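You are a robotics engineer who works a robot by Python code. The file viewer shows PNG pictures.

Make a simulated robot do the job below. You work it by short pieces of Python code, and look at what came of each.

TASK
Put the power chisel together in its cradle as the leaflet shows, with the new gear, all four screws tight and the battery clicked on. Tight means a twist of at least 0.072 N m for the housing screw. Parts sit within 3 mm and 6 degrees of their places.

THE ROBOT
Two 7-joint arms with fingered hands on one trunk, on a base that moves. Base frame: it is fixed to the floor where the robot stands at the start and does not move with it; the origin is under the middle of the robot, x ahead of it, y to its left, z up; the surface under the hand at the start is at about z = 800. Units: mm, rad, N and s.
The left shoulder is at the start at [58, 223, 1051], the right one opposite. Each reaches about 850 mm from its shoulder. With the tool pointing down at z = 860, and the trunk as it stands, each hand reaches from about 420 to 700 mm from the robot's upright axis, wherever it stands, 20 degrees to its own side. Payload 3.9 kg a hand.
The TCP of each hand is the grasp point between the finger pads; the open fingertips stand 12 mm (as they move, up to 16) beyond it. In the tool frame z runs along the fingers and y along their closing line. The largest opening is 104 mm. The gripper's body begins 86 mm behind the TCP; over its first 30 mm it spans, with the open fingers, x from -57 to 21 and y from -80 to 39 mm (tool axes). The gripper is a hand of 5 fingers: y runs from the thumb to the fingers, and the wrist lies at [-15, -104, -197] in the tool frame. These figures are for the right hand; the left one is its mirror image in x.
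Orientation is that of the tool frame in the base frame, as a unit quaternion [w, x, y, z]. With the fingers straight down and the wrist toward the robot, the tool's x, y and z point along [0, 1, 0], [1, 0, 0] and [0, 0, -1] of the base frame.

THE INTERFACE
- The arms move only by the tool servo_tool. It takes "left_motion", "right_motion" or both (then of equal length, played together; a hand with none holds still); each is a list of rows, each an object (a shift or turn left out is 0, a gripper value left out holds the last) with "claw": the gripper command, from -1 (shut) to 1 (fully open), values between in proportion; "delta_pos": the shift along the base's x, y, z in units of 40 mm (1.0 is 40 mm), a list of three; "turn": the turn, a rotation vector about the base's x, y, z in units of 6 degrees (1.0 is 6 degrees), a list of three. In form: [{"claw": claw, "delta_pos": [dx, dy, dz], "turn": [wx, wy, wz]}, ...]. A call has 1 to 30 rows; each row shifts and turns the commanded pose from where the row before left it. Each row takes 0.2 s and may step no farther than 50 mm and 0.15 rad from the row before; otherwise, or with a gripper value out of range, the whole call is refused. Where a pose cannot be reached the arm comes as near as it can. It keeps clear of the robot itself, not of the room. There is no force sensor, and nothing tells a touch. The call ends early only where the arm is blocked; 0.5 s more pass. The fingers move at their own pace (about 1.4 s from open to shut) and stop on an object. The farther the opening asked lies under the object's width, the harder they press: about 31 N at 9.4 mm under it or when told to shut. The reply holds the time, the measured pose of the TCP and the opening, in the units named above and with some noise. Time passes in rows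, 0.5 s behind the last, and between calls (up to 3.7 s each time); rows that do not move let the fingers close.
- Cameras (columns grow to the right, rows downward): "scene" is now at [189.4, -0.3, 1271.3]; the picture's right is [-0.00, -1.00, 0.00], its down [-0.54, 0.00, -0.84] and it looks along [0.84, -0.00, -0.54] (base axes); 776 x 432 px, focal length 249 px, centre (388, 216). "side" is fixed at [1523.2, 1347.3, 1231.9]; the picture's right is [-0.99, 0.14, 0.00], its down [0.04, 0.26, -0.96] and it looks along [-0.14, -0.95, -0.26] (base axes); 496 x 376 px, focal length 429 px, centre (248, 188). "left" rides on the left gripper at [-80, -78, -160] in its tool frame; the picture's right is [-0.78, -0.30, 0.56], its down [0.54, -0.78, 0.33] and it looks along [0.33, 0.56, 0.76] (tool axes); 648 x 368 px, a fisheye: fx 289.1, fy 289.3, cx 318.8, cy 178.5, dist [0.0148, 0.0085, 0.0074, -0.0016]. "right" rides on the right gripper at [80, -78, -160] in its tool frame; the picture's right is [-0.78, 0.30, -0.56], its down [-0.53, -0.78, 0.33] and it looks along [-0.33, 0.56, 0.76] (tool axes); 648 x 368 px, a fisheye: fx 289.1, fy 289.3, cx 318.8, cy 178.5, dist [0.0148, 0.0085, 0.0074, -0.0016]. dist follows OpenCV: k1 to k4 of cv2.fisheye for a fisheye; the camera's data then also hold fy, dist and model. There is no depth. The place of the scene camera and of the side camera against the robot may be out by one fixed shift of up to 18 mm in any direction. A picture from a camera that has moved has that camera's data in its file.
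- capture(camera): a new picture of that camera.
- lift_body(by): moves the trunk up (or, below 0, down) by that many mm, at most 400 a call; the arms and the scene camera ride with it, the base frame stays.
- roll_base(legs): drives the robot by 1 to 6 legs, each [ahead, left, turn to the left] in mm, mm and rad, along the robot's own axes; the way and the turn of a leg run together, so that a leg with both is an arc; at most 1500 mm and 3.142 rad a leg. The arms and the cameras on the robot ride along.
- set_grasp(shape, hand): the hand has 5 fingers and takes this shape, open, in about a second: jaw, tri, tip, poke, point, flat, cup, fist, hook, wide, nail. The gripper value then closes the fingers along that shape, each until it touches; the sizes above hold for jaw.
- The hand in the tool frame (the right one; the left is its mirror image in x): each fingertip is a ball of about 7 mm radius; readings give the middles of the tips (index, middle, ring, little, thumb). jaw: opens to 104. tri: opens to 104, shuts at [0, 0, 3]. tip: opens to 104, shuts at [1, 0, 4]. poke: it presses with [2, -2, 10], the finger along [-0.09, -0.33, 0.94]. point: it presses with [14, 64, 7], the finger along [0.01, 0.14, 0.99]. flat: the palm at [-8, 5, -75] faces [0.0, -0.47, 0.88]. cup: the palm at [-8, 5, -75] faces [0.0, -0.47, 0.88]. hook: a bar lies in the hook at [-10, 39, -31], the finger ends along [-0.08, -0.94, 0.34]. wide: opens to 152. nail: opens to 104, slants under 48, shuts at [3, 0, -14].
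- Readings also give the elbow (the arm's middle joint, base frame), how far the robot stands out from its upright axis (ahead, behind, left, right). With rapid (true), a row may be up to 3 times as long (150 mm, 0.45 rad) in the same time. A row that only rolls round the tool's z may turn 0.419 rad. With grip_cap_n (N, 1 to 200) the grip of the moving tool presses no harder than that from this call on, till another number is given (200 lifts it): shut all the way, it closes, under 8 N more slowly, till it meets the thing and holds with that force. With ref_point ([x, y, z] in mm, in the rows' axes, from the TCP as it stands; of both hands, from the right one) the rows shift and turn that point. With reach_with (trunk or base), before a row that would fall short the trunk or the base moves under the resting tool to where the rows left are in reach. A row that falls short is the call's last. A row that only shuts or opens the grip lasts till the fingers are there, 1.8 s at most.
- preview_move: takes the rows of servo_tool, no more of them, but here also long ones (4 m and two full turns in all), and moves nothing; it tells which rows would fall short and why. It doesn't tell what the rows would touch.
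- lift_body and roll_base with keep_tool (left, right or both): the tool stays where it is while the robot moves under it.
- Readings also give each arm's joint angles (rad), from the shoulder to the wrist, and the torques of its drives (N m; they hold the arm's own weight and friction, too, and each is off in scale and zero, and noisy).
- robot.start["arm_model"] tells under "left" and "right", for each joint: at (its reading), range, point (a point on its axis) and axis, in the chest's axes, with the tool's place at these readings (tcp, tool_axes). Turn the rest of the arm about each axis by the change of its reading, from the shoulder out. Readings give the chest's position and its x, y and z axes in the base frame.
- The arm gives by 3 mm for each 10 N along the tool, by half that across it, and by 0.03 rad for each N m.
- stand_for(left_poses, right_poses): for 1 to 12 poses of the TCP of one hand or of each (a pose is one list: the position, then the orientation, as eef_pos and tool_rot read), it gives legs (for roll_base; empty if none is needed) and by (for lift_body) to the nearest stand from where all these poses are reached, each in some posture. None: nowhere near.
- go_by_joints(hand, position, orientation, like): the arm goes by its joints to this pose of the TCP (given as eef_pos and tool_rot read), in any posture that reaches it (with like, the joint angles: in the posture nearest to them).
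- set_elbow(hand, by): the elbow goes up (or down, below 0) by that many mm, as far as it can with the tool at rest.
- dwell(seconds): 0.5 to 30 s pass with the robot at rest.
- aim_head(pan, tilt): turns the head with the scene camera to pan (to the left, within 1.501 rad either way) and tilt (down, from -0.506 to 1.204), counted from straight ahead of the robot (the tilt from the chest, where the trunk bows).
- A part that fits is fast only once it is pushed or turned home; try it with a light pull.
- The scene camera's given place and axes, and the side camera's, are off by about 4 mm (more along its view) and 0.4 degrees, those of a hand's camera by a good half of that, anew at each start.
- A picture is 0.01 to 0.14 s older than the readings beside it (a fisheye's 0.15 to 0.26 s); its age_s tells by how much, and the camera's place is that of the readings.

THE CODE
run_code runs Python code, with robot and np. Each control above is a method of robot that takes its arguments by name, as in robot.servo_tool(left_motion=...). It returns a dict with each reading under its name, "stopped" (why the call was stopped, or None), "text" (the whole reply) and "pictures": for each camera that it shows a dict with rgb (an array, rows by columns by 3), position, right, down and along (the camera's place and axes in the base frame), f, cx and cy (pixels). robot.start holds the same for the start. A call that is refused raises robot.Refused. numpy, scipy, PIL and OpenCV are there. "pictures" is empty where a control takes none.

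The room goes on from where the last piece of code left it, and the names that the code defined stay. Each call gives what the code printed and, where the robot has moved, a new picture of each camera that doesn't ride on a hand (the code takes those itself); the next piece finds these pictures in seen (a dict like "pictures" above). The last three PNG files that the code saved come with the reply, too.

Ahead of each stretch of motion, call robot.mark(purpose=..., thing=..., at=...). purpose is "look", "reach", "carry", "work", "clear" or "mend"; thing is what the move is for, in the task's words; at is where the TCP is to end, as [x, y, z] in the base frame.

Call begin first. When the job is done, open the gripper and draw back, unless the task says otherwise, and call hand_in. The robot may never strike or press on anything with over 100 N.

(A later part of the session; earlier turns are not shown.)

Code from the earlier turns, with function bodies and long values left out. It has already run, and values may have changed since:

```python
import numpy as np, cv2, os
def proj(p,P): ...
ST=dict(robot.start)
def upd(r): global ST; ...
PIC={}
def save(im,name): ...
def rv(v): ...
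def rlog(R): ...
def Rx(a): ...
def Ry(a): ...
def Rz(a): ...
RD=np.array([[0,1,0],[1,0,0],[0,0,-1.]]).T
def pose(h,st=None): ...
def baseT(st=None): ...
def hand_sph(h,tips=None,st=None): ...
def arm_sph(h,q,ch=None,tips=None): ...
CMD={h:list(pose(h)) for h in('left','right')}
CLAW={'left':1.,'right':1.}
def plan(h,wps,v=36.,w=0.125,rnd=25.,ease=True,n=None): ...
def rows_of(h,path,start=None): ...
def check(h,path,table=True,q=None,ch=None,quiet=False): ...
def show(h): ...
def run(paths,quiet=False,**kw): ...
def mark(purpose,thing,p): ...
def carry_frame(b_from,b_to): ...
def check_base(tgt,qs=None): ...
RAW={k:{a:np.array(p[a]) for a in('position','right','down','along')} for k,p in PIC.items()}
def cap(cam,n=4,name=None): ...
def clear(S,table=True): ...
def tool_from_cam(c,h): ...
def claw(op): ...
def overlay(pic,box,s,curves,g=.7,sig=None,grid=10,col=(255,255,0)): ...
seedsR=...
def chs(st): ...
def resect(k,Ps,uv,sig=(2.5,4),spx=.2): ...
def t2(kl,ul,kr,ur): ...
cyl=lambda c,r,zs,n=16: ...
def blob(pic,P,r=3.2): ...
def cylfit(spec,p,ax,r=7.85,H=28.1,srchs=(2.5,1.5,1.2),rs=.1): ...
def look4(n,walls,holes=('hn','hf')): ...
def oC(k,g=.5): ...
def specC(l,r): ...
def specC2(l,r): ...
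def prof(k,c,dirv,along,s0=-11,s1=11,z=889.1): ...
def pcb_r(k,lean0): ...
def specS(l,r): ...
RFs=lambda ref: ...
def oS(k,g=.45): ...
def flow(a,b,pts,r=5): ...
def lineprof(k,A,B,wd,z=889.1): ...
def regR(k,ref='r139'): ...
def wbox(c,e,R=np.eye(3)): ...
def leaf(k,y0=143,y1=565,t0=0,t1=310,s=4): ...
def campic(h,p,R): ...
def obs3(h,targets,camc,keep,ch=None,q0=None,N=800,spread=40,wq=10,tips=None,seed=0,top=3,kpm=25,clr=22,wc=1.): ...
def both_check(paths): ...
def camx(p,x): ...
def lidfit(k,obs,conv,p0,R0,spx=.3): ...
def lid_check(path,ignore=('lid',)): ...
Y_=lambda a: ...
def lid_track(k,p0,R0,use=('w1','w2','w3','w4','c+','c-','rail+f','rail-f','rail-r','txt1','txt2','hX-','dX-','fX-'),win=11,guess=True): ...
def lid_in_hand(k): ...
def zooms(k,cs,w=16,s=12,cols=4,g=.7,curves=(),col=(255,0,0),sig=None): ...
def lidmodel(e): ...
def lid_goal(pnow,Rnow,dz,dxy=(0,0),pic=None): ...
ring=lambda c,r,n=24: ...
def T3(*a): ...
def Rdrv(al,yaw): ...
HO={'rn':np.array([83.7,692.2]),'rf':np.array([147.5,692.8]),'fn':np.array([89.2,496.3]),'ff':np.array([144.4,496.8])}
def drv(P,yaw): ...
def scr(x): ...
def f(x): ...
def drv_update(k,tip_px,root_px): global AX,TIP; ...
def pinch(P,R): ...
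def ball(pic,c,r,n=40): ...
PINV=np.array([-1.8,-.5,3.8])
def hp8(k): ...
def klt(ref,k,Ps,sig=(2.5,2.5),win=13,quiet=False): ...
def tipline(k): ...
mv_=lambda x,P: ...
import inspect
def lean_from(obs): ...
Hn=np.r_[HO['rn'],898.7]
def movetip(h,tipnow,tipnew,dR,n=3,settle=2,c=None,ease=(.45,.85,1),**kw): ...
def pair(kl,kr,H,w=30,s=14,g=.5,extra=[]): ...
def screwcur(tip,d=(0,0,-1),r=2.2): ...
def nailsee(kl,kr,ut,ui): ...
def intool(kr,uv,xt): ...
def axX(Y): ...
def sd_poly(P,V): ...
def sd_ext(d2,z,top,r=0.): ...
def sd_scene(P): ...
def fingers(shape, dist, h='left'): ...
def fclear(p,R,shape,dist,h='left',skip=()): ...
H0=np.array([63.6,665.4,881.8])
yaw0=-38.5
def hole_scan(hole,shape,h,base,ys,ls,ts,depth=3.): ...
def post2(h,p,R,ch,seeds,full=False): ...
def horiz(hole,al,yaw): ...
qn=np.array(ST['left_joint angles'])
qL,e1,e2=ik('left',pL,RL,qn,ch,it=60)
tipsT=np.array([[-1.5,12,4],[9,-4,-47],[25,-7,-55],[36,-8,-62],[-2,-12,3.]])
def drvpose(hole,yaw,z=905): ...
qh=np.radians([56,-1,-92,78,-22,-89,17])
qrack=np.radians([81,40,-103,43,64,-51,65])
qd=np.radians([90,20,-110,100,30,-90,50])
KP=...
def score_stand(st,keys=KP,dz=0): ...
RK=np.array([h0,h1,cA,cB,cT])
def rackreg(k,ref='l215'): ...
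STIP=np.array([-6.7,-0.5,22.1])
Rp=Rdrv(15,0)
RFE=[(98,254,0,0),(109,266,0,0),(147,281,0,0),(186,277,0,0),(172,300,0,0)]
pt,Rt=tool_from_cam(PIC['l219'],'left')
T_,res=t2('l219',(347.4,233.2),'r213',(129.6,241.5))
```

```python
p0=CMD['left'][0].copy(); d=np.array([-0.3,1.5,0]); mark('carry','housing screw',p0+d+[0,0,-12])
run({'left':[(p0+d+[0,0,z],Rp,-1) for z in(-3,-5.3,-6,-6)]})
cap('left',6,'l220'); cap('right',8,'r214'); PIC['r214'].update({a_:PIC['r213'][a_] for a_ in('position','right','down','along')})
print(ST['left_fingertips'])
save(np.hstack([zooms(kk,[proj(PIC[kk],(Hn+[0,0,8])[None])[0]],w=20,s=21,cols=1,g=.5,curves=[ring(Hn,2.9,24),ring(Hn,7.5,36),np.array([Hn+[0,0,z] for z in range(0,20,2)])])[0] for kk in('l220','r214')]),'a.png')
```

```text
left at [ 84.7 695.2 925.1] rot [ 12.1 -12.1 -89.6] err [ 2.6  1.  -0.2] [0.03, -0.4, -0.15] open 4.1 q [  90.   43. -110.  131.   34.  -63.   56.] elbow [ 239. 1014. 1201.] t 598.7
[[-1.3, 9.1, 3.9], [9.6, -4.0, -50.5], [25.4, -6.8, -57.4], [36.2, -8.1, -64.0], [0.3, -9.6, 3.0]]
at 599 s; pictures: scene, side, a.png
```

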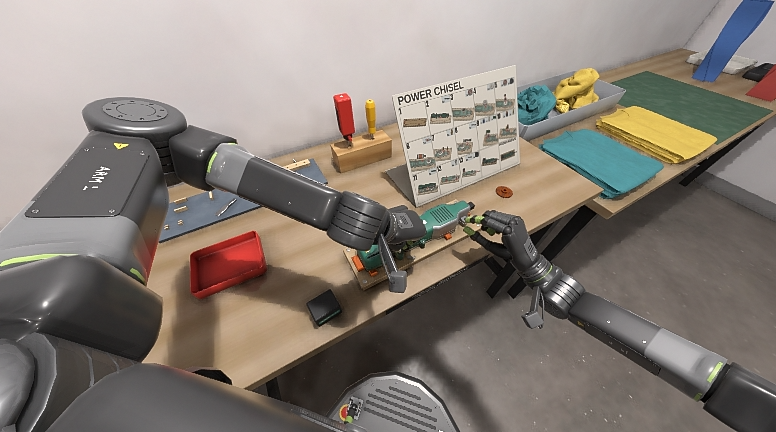

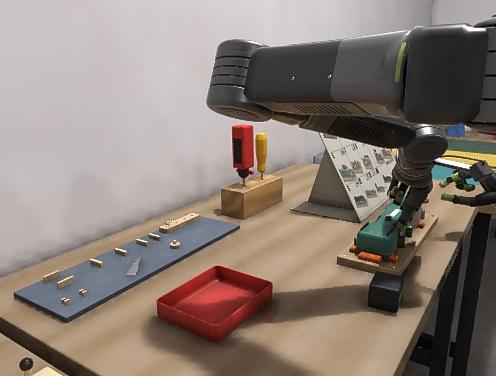

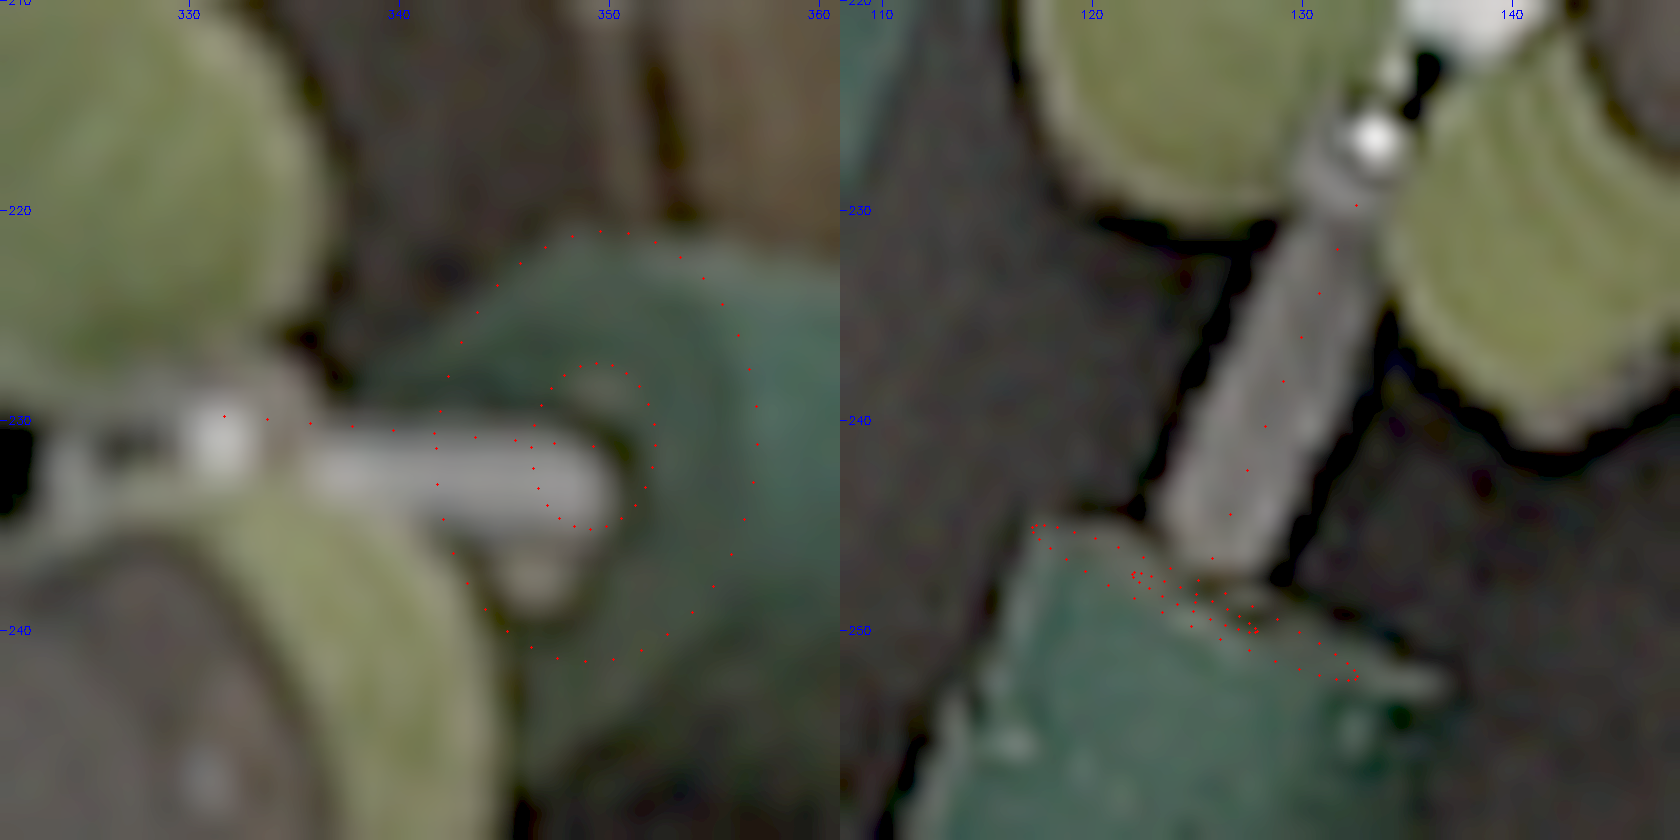

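```python
NF=[[82.9,629.3,899],[89.2,496.3,898.7],[108,764.1,923.4],[122,764.2,923.6],[68.5,794,876.8],[70,777,884],[70,760,884],[70,563,884],[63.6,665.4,881.8],[80,685.7,898.7],[90.3,771,928]]
klt('l219','l220',NF,sig=(2.5,1.2))
print('hole px',proj(PIC['l220'],Hn[None]))
T_,res=t2('l220',(347.5,233.2),'r214',(125.6,246.5)); print(T_,res)
pt,Rt=tool_from_cam(PIC['l220'],'left'); print('tool',pt,CMD['left'][0])
save(np.hstack([zooms(kk,[proj(PIC[kk],(Hn+[0,0,3])[None])[0]],w=14,s=30,cols=1,g=.45,curves=[ring(Hn,2.9,24),ring(Hn,7.5,36)])[0] for kk in('l219','l220')]),'a.png')
```

```text
klt l220 11 of 11 med 0.18 [ 0.1 -0.9 -0.6  0.4  0.1  0. ] sd [0.3 0.2 0.3]
hole px [[349.1 232.1]]
[ 84.2 692.8 900.5] [array([-0.2, -0.1]), array([-0.2,  0.1])]
tool [ 84.4 692.4 924.3] [ 82.2 694.2 925.3]
at 599 s; pictures: a.png
```

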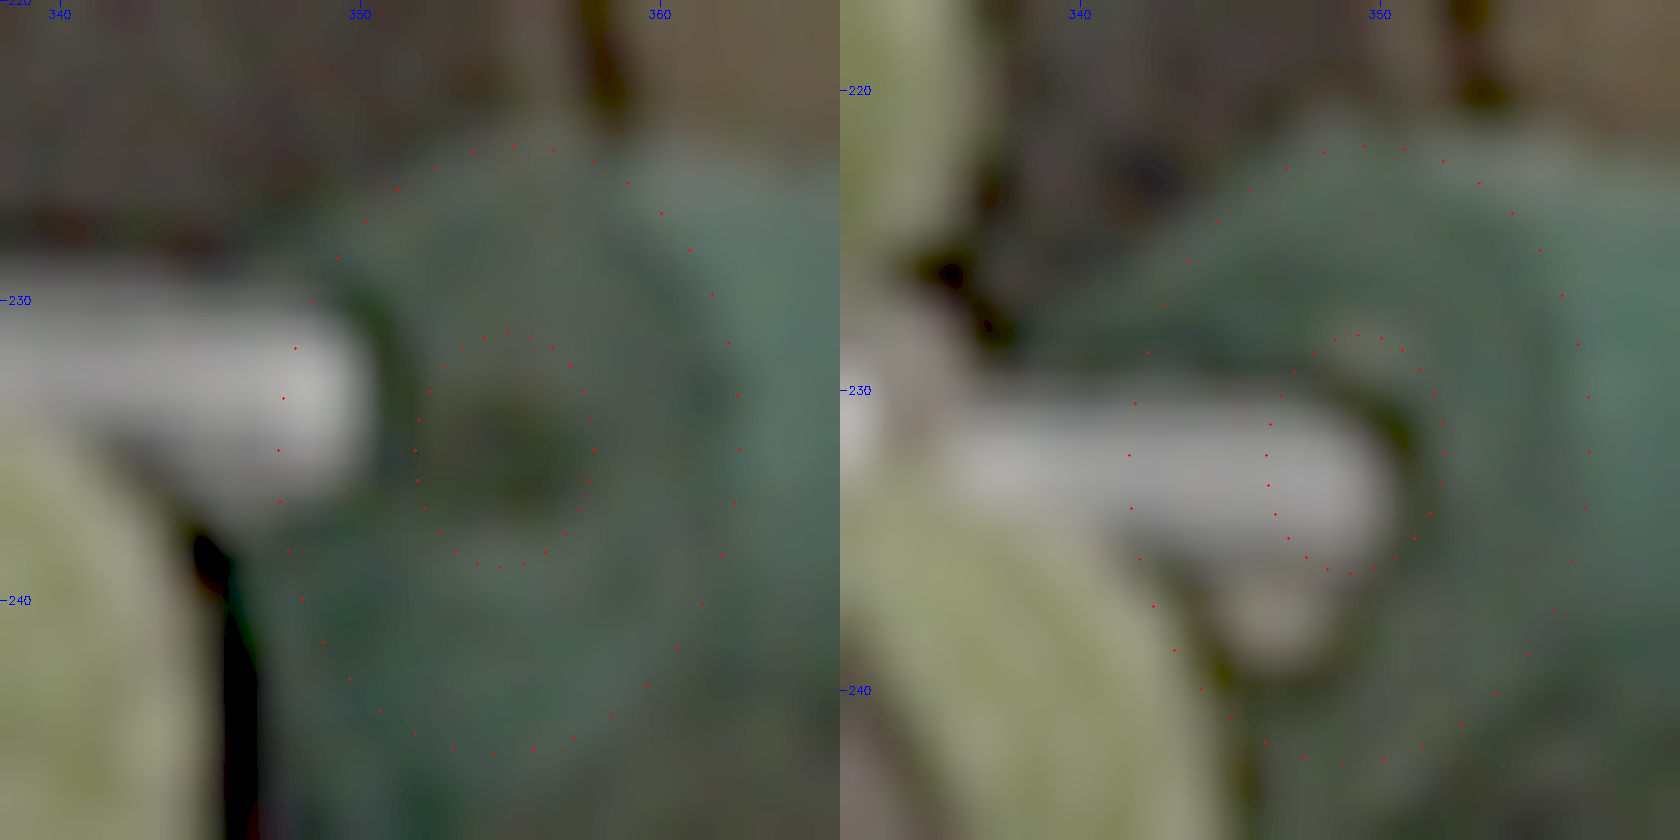

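```python
p0=CMD['left'][0].copy(); d=np.array([-0.6,-0.8,0]); mark('carry','housing screw',p0+d+[0,0,-6])
run({'left':[(p0+d+[0,0,z],Rp,-1) for z in(-.5,-2,-4,-5.5,-5.5)]})
cap('left',6,'l221'); cap('right',8,'r215'); PIC['r215'].update({a_:PIC['r213'][a_] for a_ in('position','right','down','along')})
print(ST['left_fingertips']); klt('l220','l221',NF,sig=(2.5,1.2)); print(tool_from_cam(PIC['l221'],'left')[0])
save(np.hstack([zooms(kk,[proj(PIC[kk],(Hn+[0,0,8])[None])[0]],w=20,s=21,cols=1,g=.5,curves=[ring(Hn,2.9,24),ring(Hn,7.5,36),np.array([Hn+[0,0,z] for z in range(0,20,2)])])[0] for kk in('l221','r215')]),'a.png')
```

```text
left at [ 83.  693.3 918.4] rot [ 12.1 -12.1 -89.6] err [ 1.4 -0.1 -1.4] [0.03, -0.4, -0.15] open 4.2 q [  89.   42. -110.  130.   34.  -62.   56.] elbow [ 243. 1013. 1197.] t 599.8
[[-1.3, 8.4, 4.0], [9.6, -4.0, -50.5], [25.4, -6.8, -57.4], [36.2, -8.1, -64.0], [0.3, -9.6, 3.0]]
klt l221 11 of 11 med 0.12 [-0.7  0.8  0.3 -0.7  0.2 -0.5] sd [0.3 0.3 0.3]
[ 83.5 692.3 919.2]
at 600 s; pictures: scene, side, a.png
```

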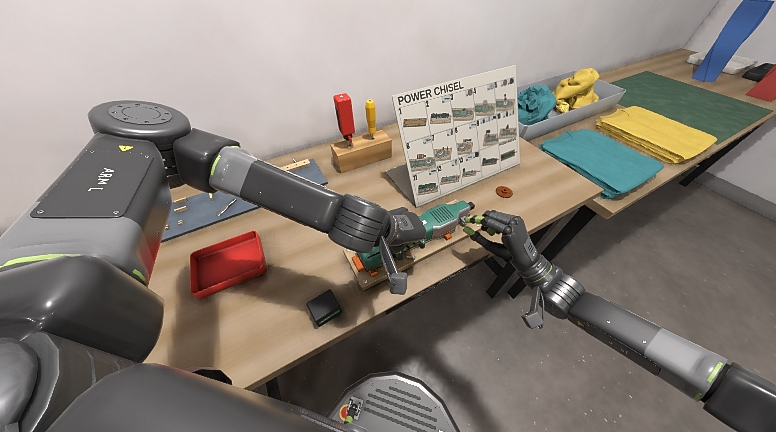

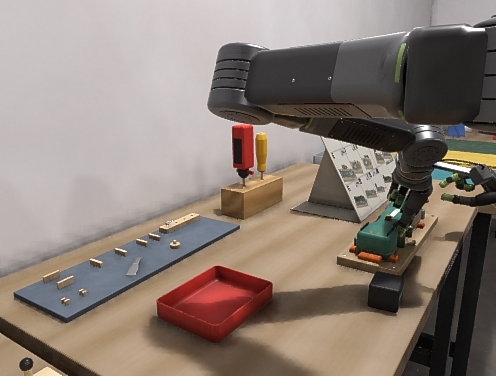

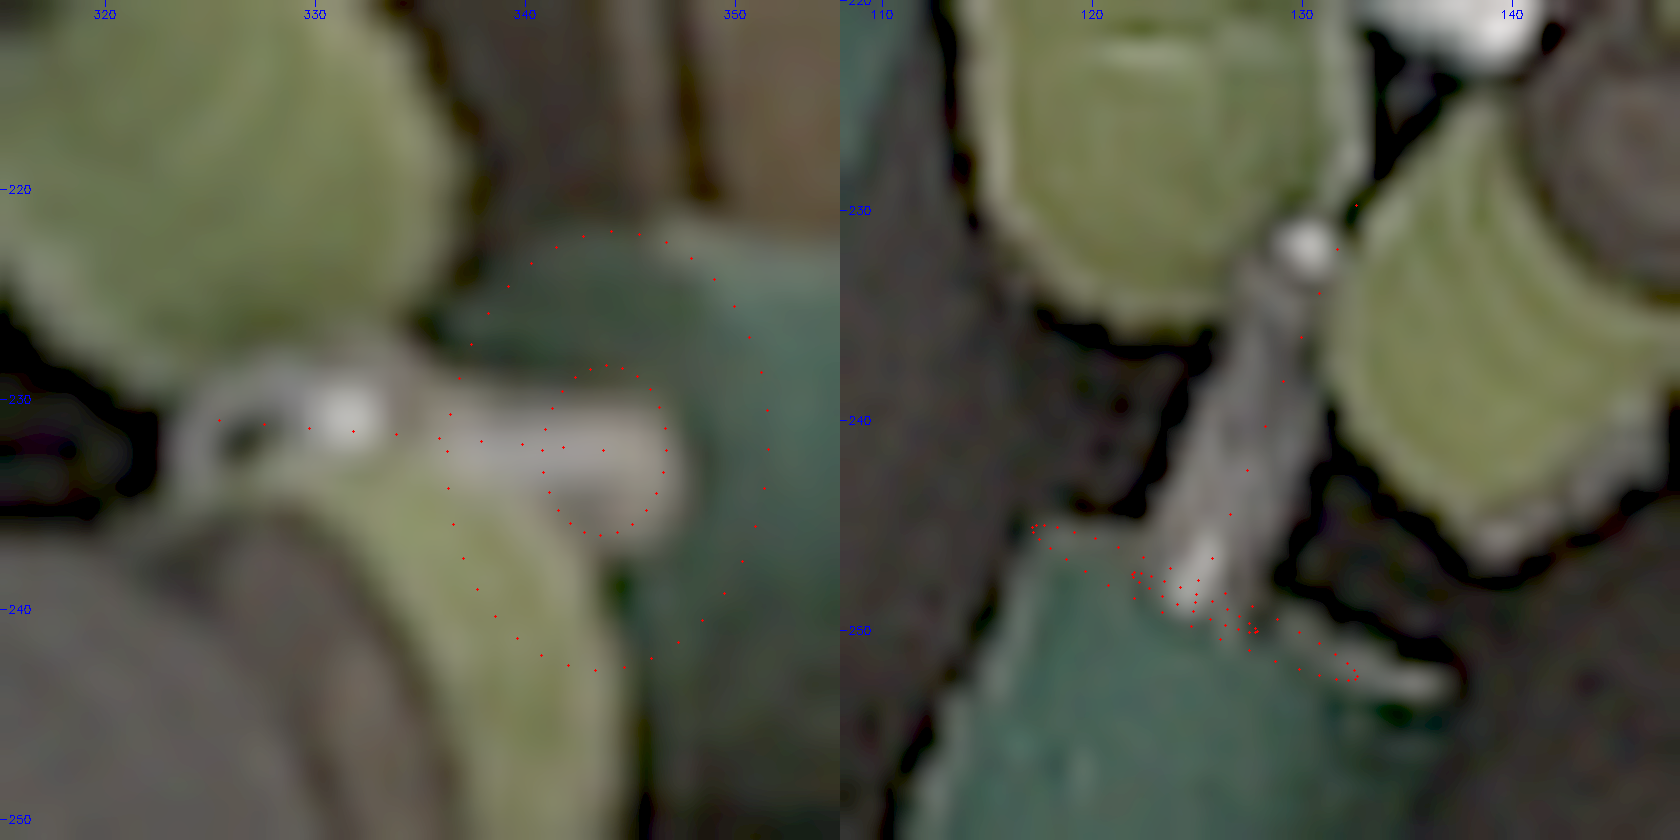

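```python
p0=CMD['left'][0].copy()
run({'left':[(p0+[0,0,-2],Rp,-1)]*2},quiet=True)
p0=CMD['left'][0].copy(); mark('clear','housing screw',p0+[-6,0,40])
run({'left':[(p0,Rp,claw(10))]*2+[(p0+[-.3*i,0,z],Rp,claw(10)) for i,z in enumerate((3,10,20,30,36))]},grip_cap_n=40)
cap('left',6,'l222'); cap('right',8,'r216'); PIC['r216'].update({a_:PIC['r213'][a_] for a_ in('position','right','down','along')})
save(np.hstack([zooms(kk,[proj(PIC[kk],(Hn+[0,0,8])[None])[0]],w=28,s=15,cols=1,g=.5,curves=[ring(Hn,7.5,36),np.array([Hn+[0,0,z] for z in range(0,20,2)])])[0] for kk in('l222','r216')]),'a.png')
```

```text
left at [ 81.9 693.8 953.1] rot [ 12.  -12.2 -89.5] err [ 1.5  0.4 -0.7] [-0.08, -0.42, -0.12] open 10.0 q [  94.   43. -109.  132.   40.  -64.   55.] elbow [ 241. 1016. 1223.] t 602.8
at 603 s; pictures: scene, side, a.png
```

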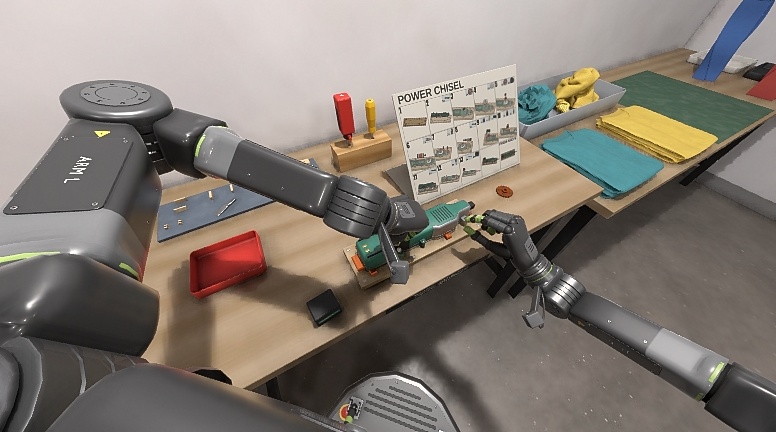

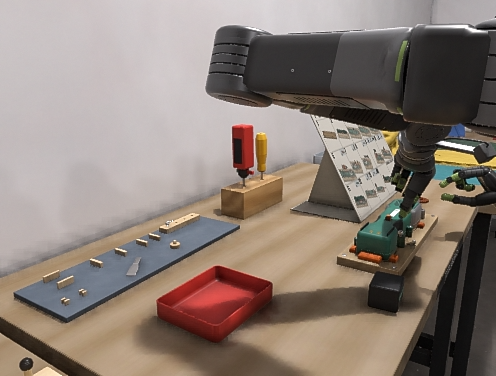

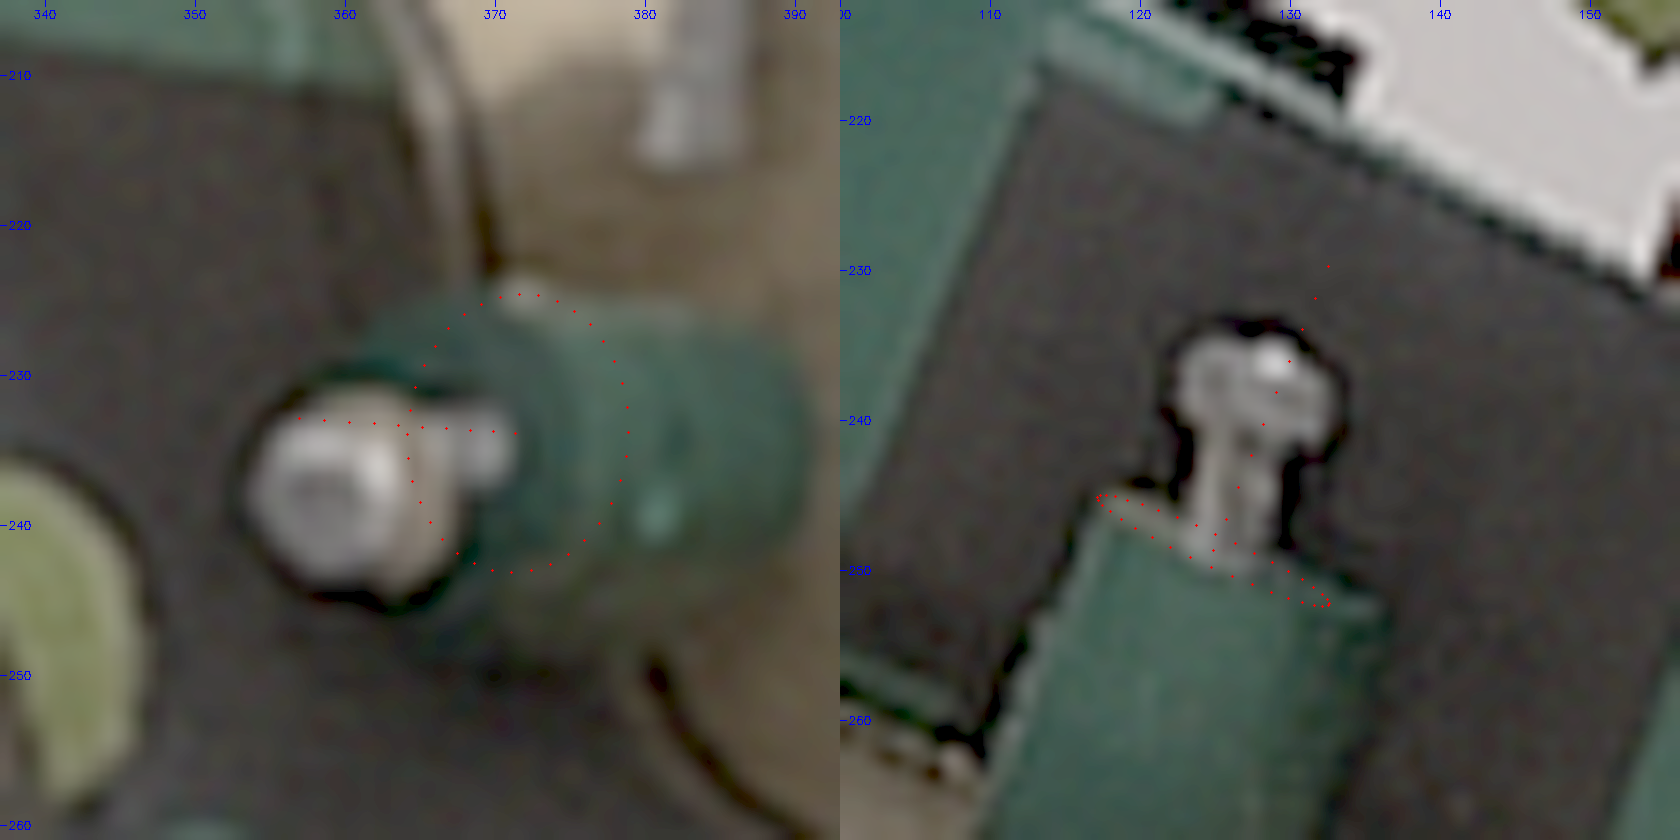

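```python
def s0pose(lam,tau): R=Rz(yaw0)@Ry(-tau)@Rx(lam)@RD; return H0+[0,0,1.5]-R@PINV,R
def s1pose(lam): R=Rdrv(lam,0); return np.array([589,817,867])-R@PINV,R
def farpose(hole,l,yaw=0,t=0): R=Rz(yaw)@Ry(l)@Rx(t)@Rdrv(0,0); return np.r_[HO[hole],915.5]-R@PINV,R
sd=[qn,qh,qd,np.radians([100,20,-120,130,20,-90,70])]
KP2={'s0_40':('left',*s0pose(40,10),sd),'s0_50':('left',*s0pose(50,8),sd),'s1_35':('left',*s1pose(35),[qrack,qd]),'s1_42':('left',*s1pose(42),[qrack,qd]),
 'rf50':('left',*farpose('rf',50),[qL]),'rf40':('left',*farpose('rf',40),[qL]),'ff35':('left',*farpose('ff',35,-8),[qL]),'ff12':('left',*farpose('ff',12,-8),[qL]),'fn-15':('left',*farpose('fn',-15,8),[qn,qh]),'rack':KP['rack']}
for st in([-256,908,-46],[-230,850,-35],[-230,800,-30],[-230,800,-40],[-230,750,-30],[-280,800,-30],[-300,750,-30],[-230,850,-50]):
    c_,C_=chs(np.array(st,float)); sh=c_+C_@[37.7,-223,0]; print(st,score_stand(st,KP2),round(np.linalg.norm(sh-[150,420,1050])))
for lam,tau in((40,10),(50,8),(55,8)): print(lam,tau,fclear(*s0pose(lam,tau),'tip',29))
for hole,l,y in(('rf',50,0),('rf',40,0),('ff',35,-8),('ff',25,-8)):
    p,R=farpose(hole,l,y); H=hand_sph('left',tipsT); S=np.c_[p+H[:,:3]@R.T,H[:,3]]; print(hole,l,fclear(p,R,'tip',24),clear(S)['leaf'])
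```

```text
[-256, 908, -46] {'s0_40': 12, 's0_50': 7, 's1_35': 8, 's1_42': 19, 'rf50': 46, 'rf40': 54, 'ff35': 4, 'ff12': 36, 'fn-15': 36, 'rack': 35} 662
[-230, 850, -35] {'s0_40': 6, 's0_50': 2, 's1_35': 9, 's1_42': 19, 'rf50': 46, 'rf40': 52, 'ff35': 3, 'ff12': 36, 'fn-15': 30, 'rack': 35} 573
[-230, 800, -30] {'s0_40': 6, 's0_50': 2, 's1_35': 0, 's1_42': 13, 'rf50': 43, 'rf40': 49, 'ff35': 3, 'ff12': 39, 'fn-15': 32, 'rack': 32} 536
[-230, 800, -40] {'s0_40': 8, 's0_50': 4, 's1_35': 23, 's1_42': 30, 'rf50': 46, 'rf40': 43, 'ff35': 1, 'ff12': 53, 'fn-15': 35, 'rack': 44} 572
[-230, 750, -30] {'s0_40': 6, 's0_50': 2, 's1_35': 4, 's1_42': 16, 'rf50': 41, 'rf40': 47, 'ff35': 2, 'ff12': 48, 'fn-15': 32, 'rack': 33} 521
[-280, 800, -30] {'s0_40': 11, 's0_50': 6, 's1_35': -99, 's1_42': -99, 'rf50': 37, 'rf40': 44, 'ff35': 5, 'ff12': 37, 'fn-15': 36, 'rack': 2} 581
[-300, 750, -30] {'s0_40': 10, 's0_50': 9, 's1_35': -99, 's1_42': -99, 'rf50': 35, 'rf40': 41, 'ff35': 5, 'ff12': 46, 'fn-15': 39, 'rack': -99} 586
[-230, 850, -50] {'s0_40': 10, 's0_50': 6, 's1_35': 33, 's1_42': 39, 'rf50': 47, 'rf40': 40, 'ff35': 0, 'ff12': 58, 'fn-15': 38, 'rack': 52} 628
40 10 {'lid': (5.4, 'middle2.0'), 'lug': (2.1, 'index1.4'), 'cradle': (-0.9, 'thumb0.0')}
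50 8 {'lid': (6.4, 'index0.0'), 'lug': (0.3, 'index1.4'), 'cradle': (-0.6, 'thumb0.0')}
55 8 {'lid': (6.4, 'index0.0'), 'lug': (0.3, 'index1.4'), 'cradle': (-0.7, 'thumb0.0')}
rf 50 {'lid': (2.9, 'index0.0'), 'lug': (10.2, 'index0.0')} (87.0, 11)
rf 40 {'lid': (3.0, 'index0.0'), 'lug': (10.2, 'index0.0')} (91.0, 11)
ff 35 {'lid': (1.9, 'thumb0.0'), 'lug': (10.2, 'index0.0')} (-14.0, 24)
ff 25 {'lid': (1.7, 'thumb0.0'), 'lug': (10.2, 'index0.0')} (20.0, 24)
at 603 s; pictures: none, as the robot has not moved
```

```python
SB=np.array([-230,765,-35.]); chB=chs(SB); print(score_stand(SB,KP2))
def keepL(poses,ch,q=qL):
    K=[]
    for p,R in poses:
        q=post2('left',p,R,ch,[q])[1]; K.append(arm_sph('left',q,ch,tipsT)); print('  L',np.degrees(q).round())
    return np.vstack(K)
p,R=farpose('rf',50); kp=keepL([(p,R),(p+[10,10,45],R)],chB)
resA=obs3('right',[[147.5,692.8,900],[147.5,692.8,940],[115,700,925]],[165,510,1020],kp,ch=chB,N=2000,spread=25,wq=5,top=4)
p,R=farpose('ff',12,-8); kp=keepL([(p,R),(p+[5,10,45],R)],chB)
resB=obs3('right',[[144.4,496.8,900],[144.4,496.8,940],[116,480,915]],[150,330,985],kp,ch=chB,q0=resA[0]['q'],N=2000,spread=25,wq=5,top=4)
```

```text
{'s0_40': 7, 's0_50': 3, 's1_35': 15, 's1_42': 24, 'rf50': 43, 'rf40': 44, 'ff35': 1, 'ff12': 52, 'fn-15': 31, 'rack': 39}
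  L [ 41.  52. -51.  92. 120. -72. -19.]
  L [ 44.  55. -49.  95. 123. -75. -15.]
81 p [ 241.  679. 1078.] cam [ 165.  510. 1020.] rot [  2. -85.  97.] q [  86.    0. -109.   50. -161.  -77. -162.] uv [[37.0, 108.0], [90.0, 100.0], [74.0, 54.0]] d [219. 200. 218.] occ [52. 52. 52.] keep 26 clr 36.0 body 205
86 p [ 229.  683. 1080.] cam [ 165.  510. 1020.] rot [  9. -85.  99.] q [  85.   -2. -108.   46. -162.  -83. -158.] uv [[31.0, 142.0], [83.0, 131.0], [64.0, 86.0]] d [219. 200. 218.] occ [52. 52. 52.] keep 25 clr 27.0 body 202
87 p [ 293.  652. 1023.] cam [ 161.  509. 1021.] rot [  7. -61.  82.] q [  85.   -2. -112.   44. -162.  -63. -141.] uv [[54.0, 105.0], [98.0, 74.0], [63.0, 41.0]] d [221. 202. 219.] occ [52. 52. 52.] keep 25 clr 22.0 body 202
89 p [ 144.  692. 1085.] cam [ 165.  510. 1020.] rot [ 24. -94. 120.] q [  89.   -6. -117.   45. -162. -106. -166.] uv [[38.0, 246.0], [91.0, 246.0], [77.0, 198.0]] d [219. 200. 218.] occ [52. 52. 52.] keep 54 clr 22.0 body 192
  L [ 78.  29. -90.  89.  94. -48.  -5.]
  L [ 85.  31. -92.  92.  99. -49.  -4.]
87 p [ 238.  431. 1020.] cam [ 78. 327. 985.] rot [ 21. -70.  57.] q [  76.   14. -112.   30. -147.  -86. -133.] uv [[56.0, 231.0], [97.0, 185.0], [32.0, 198.0]] d [201. 188. 173.] occ [52. 52. 52.] keep 26 clr 22.0 body 216
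91 p [ 240.  426. 1036.] cam [ 98. 320. 955.] rot [ -3. -85.  66.] q [  75.   15. -106.   30. -152.  -90. -158.] uv [[52.0, 102.0], [117.0, 84.0], [58.0, 51.0]] d [191. 183. 166.] occ [52. 52. 52.] keep 26 clr 28.0 body 216
147 p [ 102.  508. 1077.] cam [  91.  321. 1025.] rot [ 15. -88. 115.] q [  94.   15. -126.   51. -162. -113. -170.] uv [[58.0, 311.0], [111.0, 313.0], [56.0, 272.0]] d [223. 203. 195.] occ [52. 52. 52.] keep 25 clr 93.0 body 228
152 p [ 127.  493. 1101.] cam [ 109.  306. 1050.] rot [  6. -90. 115.] q [  95.   14. -123.   45. -162. -113. -170.] uv [[36.0, 242.0], [81.0, 246.0], [37.0, 202.0]] d [245. 223. 220.] occ [52. 52. 52.] keep 25 clr 100.0 body 226
at 603 s; pictures: none, as the robot has not moved
```

```python
KP3={'s1_32':('left',*s1pose(32),[qrack,qd]),'s0_35':('left',*s0pose(35,11),sd),'rf50':KP2['rf50'],'ff12':KP2['ff12'],'rack':KP['rack'],'drv':KP['drv'],'blade':KP['blade'],'nose':('left',[116,400,900],RD,[qrack]),
     'bat':('right',[54,885,890],Rz(90)@RD,list(seedsR)),'bat0':('right',[54,885,890],RD,list(seedsR))}
for st in([-225,775,-40],[-220,760,-38],[-225,790,-38]):
    c_,C_=chs(np.array(st,float)); sh=c_+C_@[37.7,-223,0]; print(st,score_stand(st,KP3),round(np.linalg.norm(sh-[150,420,1050])))
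    for hole in('rn','fn','rf','ff'):
        print('   ',hole,{y:round(post2('left',*drv(np.r_[HO[hole],905],y),(c_,C_),[qd,qn,qh])[0]) for y in(20,0,-30,-50,-70,-90,-110)})
print(fclear(*s0pose(35,11),'tip',29))
```

```text
[-225, 775, -40] {'s1_32': 22, 's0_35': 9, 'rf50': 45, 'ff12': 51, 'rack': 46, 'drv': 50, 'blade': 51, 'nose': 15, 'bat': 5, 'bat0': -99} 560
    rn {20: -99, 0: -99, -30: -99, -50: -99, -70: -99, -90: 8, -110: 20}
    fn {20: 15, 0: 23, -30: 11, -50: 12, -70: 20, -90: 32, -110: 48}
    rf {20: -99, 0: -99, -30: -99, -50: -99, -70: 7, -90: 20, -110: 33}
    ff {20: 21, 0: 24, -30: 15, -50: 18, -70: 24, -90: 42, -110: 49}
[-220, 760, -38] {'s1_32': 22, 's0_35': 7, 'rf50': 44, 'ff12': 49, 'rack': 46, 'drv': 49, 'blade': 52, 'nose': 15, 'bat': 5, 'bat0': -99} 544
    rn {20: -99, 0: -99, -30: -99, -50: -99, -70: -99, -90: 7, -110: 19}
    fn {20: 14, 0: 21, -30: 9, -50: 10, -70: 18, -90: 31, -110: 46}
    rf {20: -99, 0: -99, -30: -99, -50: -99, -70: 7, -90: 20, -110: 33}
    ff {20: 21, 0: 22, -30: 13, -50: 17, -70: 25, -90: 40, -110: 50}
[-225, 790, -38] {'s1_32': 18, 's0_35': 9, 'rf50': 44, 'ff12': 52, 'rack': 44, 'drv': 53, 'blade': 49, 'nose': 10, 'bat': 9, 'bat0': -37} 557
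    rn {20: -99, 0: -99, -30: -99, -50: -99, -70: -99, -90: 10, -110: 23}
    fn {20: 13, 0: 23, -30: 16, -50: 16, -70: 24, -90: 37, -110: 53}
    rf {20: -99, 0: -99, -30: -99, -50: -99, -70: 9, -90: 23, -110: 36}
    ff {20: 20, 0: 28, -30: 20, -50: 22, -70: 28, -90: 46, -110: 49}
{'lid': (4.2, 'middle2.0'), 'lug': (3.5, 'index1.4'), 'cradle': (-1.1, 'thumb0.0')}
at 603 s; pictures: none, as the robot has not moved
```

```python
SB=np.array([-225,762,-38.]); chB=chs(SB)
p,R=farpose('rf',50); kp=keepL([(p,R),(p+[10,10,35],R),(p+[70,40,60],Ry(25)@Rdrv(0,0))],chB)
resA=obs3('right',[[147.5,692.8,900],[147.5,692.8,940],[115,700,925]],[155,505,1020],kp,ch=chB,N=2500,spread=25,wq=5,top=5,kpm=40,clr=32)
```

```text
L [ 35.  56. -47.  96. 120. -70. -19.]
  L [ 37.  59. -45.  98. 123. -72. -16.]
  L [ 63.  73. -68. 106. 118. -62. -23.]
88 p [ 172.  689. 1081.] cam [ 155.  505. 1020.] rot [ 12. -91. 112.] q [  89.   -5. -114.   50. -162.  -93. -167.] uv [[48.0, 198.0], [99.0, 197.0], [86.0, 150.0]] d [223. 204. 221.] occ [52. 52. 52.] keep 46 clr 39.0 body 196
88 p [ 175.  685. 1091.] cam [ 155.  505. 1020.] rot [ 14. -94. 109.] q [  87.   -4. -111.   48. -162.  -95. -164.] uv [[29.0, 200.0], [81.0, 198.0], [67.0, 150.0]] d [223. 204. 221.] occ [52. 52. 52.] keep 48 clr 37.0 body 200
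92 p [ 104.  692. 1026.] cam [ 155.  505. 1020.] rot [ 27. -72. 138.] q [  97.  -16. -135.   49. -162. -107. -169.] uv [[146.0, 313.0], [196.0, 310.0], [178.0, 267.0]] d [223. 204. 221.] occ [52. 52. 52.] keep 53 clr 35.0 body 155
96 p [ 229.  654. 1091.] cam [ 151.  492. 1018.] rot [ -4. -91.  94.] q [  86.    4. -107.   56. -161.  -75. -169.] uv [[40.0, 94.0], [91.0, 93.0], [79.0, 46.0]] d [233. 216. 231.] occ [52. 52. 52.] keep 41 clr 58.0 body 210
98 p [ 265.  638. 1072.] cam [ 151.  489. 1022.] rot [ -4. -79.  86.] q [  86.    3. -107.   54. -162.  -66. -159.] uv [[46.0, 79.0], [96.0, 67.0], [75.0, 24.0]] d [238. 220. 235.] occ [52. 52. 52.] keep 40 clr 53.0 body 209
at 603 s; pictures: none, as the robot has not moved
```

```python
Rc,tc=carry_frame(baseT(),SB)   # maps what rides on the robot from now to after the roll
back=lambda p,R:(Rc.T@(np.array(p,float)-tc),Rc.T@R)
oA=resA[0]; pR,RR=back(oA['p'],oA['R'])
pS,RS=s1pose(32); pH,RH=back(pS+[-45,0,75],RS); print(pR,pH)
PL=plan('left',[([110,730,985],Rdrv(15,0),claw(14)),([330,860,975],Rdrv(25,-4),claw(15)),(pH,RH,claw(15))],v=40)
PR=plan('right',[([20,600,1040],rv(rlog(RR@CMD['right'][1].T)*.35)@CMD['right'][1],claw(6)),(pR,RR,claw(2))],v=30,w=.12)
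PR=[(CMD['right'][0],CMD['right'][1],CLAW['right'])]*3+PR
P2=both_check({'left':PL,'right':PR})
print(robot.preview_move(left_motion=rows_of('left',P2['left']),right_motion=rows_of('right',P2['right']))['text'][:900])
qLn=check('left',P2['left'],quiet=True); qRn=check('right',P2['right'],quiet=True)
leg=check_base(SB,{'left':qLn,'right':qRn})
```

```text
[ 126.5  779.5 1081.1] [512.2 853.3 946.2]
gap [101, 130, 162, 192, 216, 242, 272, 303, 324, 326, 326, 326, 326, 325, 309, 289, 270, 262]
left 18 rows; ik err 0.0 q [  93.   69. -111.   70.  124.  -29.  -81.] {'cradle': (57.0, 0, 0), 'works': (20.0, 0, 0), 'btn': (23.0, 0, 0)}
right 18 rows; ik err 0.0 q [  89.   -5. -114.   50. -162.  -93. -166.] {'works': (48.0, 16, 0)}
every row is in reach
left fingertips at the last pose, as now bent (base frame): [[1525.0, 429.0, 941.0], [1525.0, 453.0, 990.0], [1533.0, 448.0, 1005.0], [1538.0, 444.0, 1017.0], [1544.0, 444.0, 943.0]]
right fingertips at the last pose, as now bent (base frame): [[1196.0, 654.0, 1084.0], [1160.0, 615.0, 1098.0], [1161.0, 604.0, 1112.0], [1160.0, 596.0, 1123.0], [1202.0, 632.0, 1072.0]]
 base left {'table': (74.0, 0, 0)}
 base right {'leaf': (39.0, 24, 12), 'works': (68.0, 25, 0)}
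 legs 737.0 414.0 max X -225.0 leg [121.202, -87.612, 0.142]
at 603 s; pictures: scene, side
```

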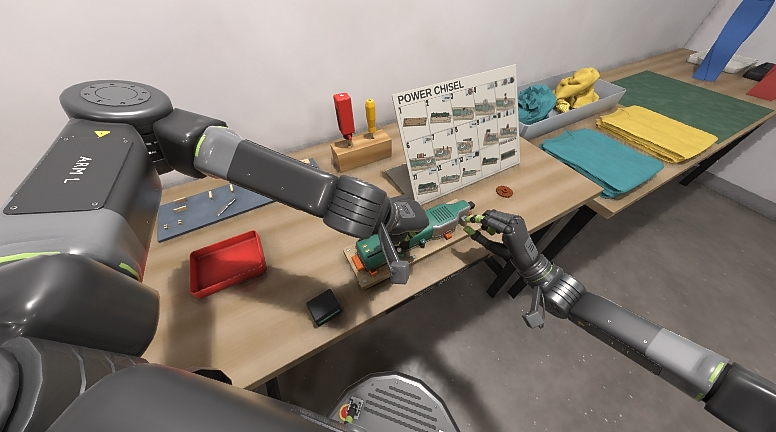

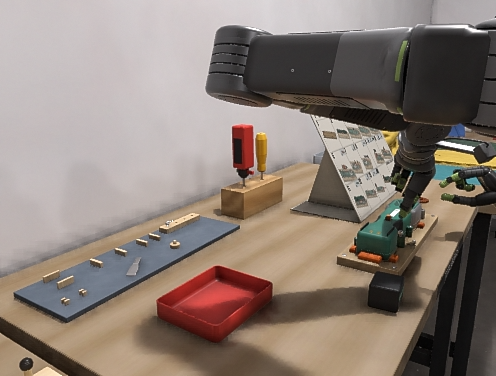

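```python
mark('mend','fallen housing screw',pS)
run(P2)
b_old=baseT(); leg=check_base(SB)
r=upd(robot.roll_base(legs=[[float(x) for x in leg]])); print(r.get('stopped'),baseT())
Rc,tc=carry_frame(b_old,baseT())
for h in('left','right'):
    CMD[h]=[Rc@CMD[h][0]+tc,Rc@CMD[h][1]]; show(h)
cap('left',6,'l223'); cap('right',6,'r217')
save(overlay(PIC['l223'],(0,0,648,368),2,[RK,np.array([[588.5,817,864.6]])],grid=50,col=(255,0,0)),'a.png')
save(overlay(PIC['r217'],(0,0,648,368),2,[ring(np.r_[HO['rf'],898.7],7.5)],grid=50,col=(255,0,0)),'b.png')
```

```text
left at [513.6 853.8 946.2] rot [ 23.4 -27.5 -95.5] err [1.3 0.5 0. ] [-0.2, 0.11, -0.29] open 13.4 q [  93.   69. -111.   71.  124.  -28.  -81.] elbow [ 223. 1166. 1213.] t 607.7
right at [ 128.5  780.  1079.8] rot [  5.4 -89.3 105.9] err [ 2.   0.5 -1.3] [-0.07, 0.18, -0.15] open 0.3 q [  87.   -4. -112.   51. -165.  -92. -166.] elbow [-148.  536. 1189.] t 607.7
 base left {'table': (78.0, 0, 0)}
 base right {'leaf': (41.0, 24, 12), 'works': (69.0, 25, 0)}
 legs 737.0 414.0 max X -225.0 leg [121.111, -87.731, 0.14]
None [-219.3  762.9  -37.5]
left at [546.2 819.1 946.3] rot [ 25.2 -25.1 -87.7] err [-2.7 -3.7  0.1] [0.09, -0.09, -0.62] open 13.4 q [  93.   69. -111.   71.  123.  -28.  -81.] elbow [ 211. 1086. 1215.] t 609.7
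right at [ 174.3  690.  1079. ] rot [ 12.  -90.9 112.2] err [-4.  -2.6 -2.1] [-0.1, 0.11, -0.54] open 0.3 q [  87.   -4. -112.   51. -165.  -92. -166.] elbow [ -67.  411. 1191.] t 609.7
at 610 s; pictures: scene, side, a.png, b.png
```

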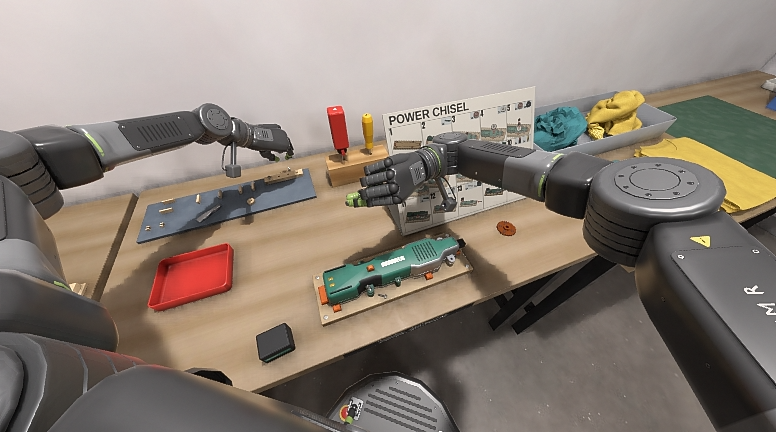

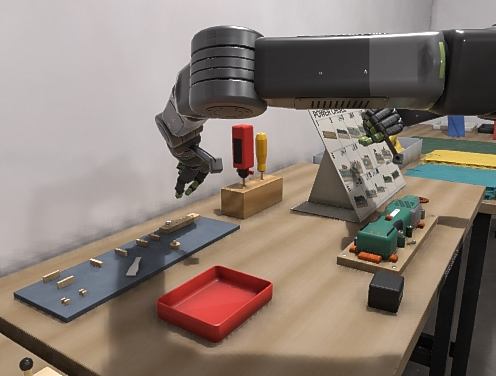

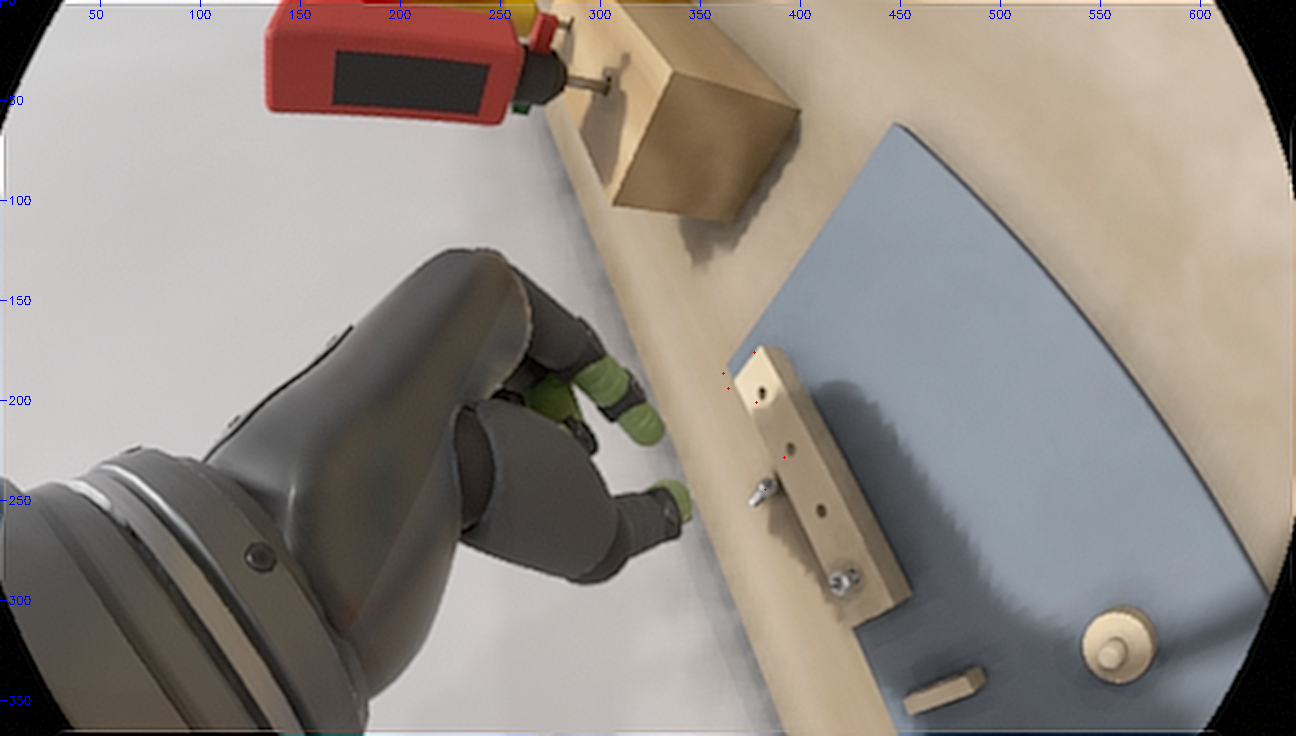

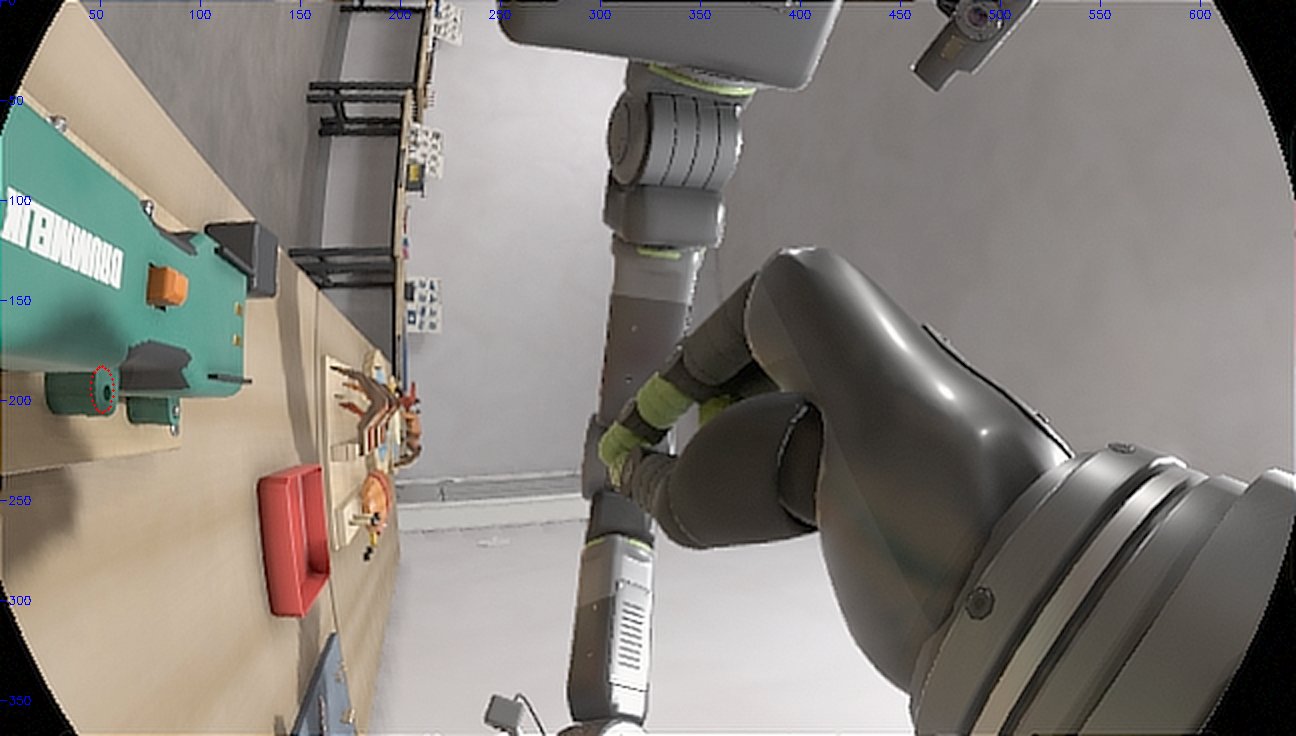

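```python
for h in('left','right'):
    p,R=pose(h); CMD[h]=[p-np.array([1,0.3,-.3]),R]
CMD['left'][1]=rv(np.radians([.2,-.11,.29]))@CMD['left'][1]
im,conv=zooms('l223',[(382,245),(381,197),(395,224.5),(410.5,255.5),(422,290)],w=12,s=15,cols=5,g=.7)
im2,conv2=zooms('l215',[(378,167),(415.7,189.5),(386.3,213.6),(353,234),(353,234)],w=12,s=15,cols=5,g=.7)
save(np.vstack([im,im2]),'a.png')
print(RAW['l197']['position'] if 'l197' in RAW else PIC['l197']['raw']['position'],PIC['l223']['position'])
```

```text
[ 471.6  740.4 1083.2] [ 394.3  895.6 1037.4]
at 610 s; pictures: a.png
```

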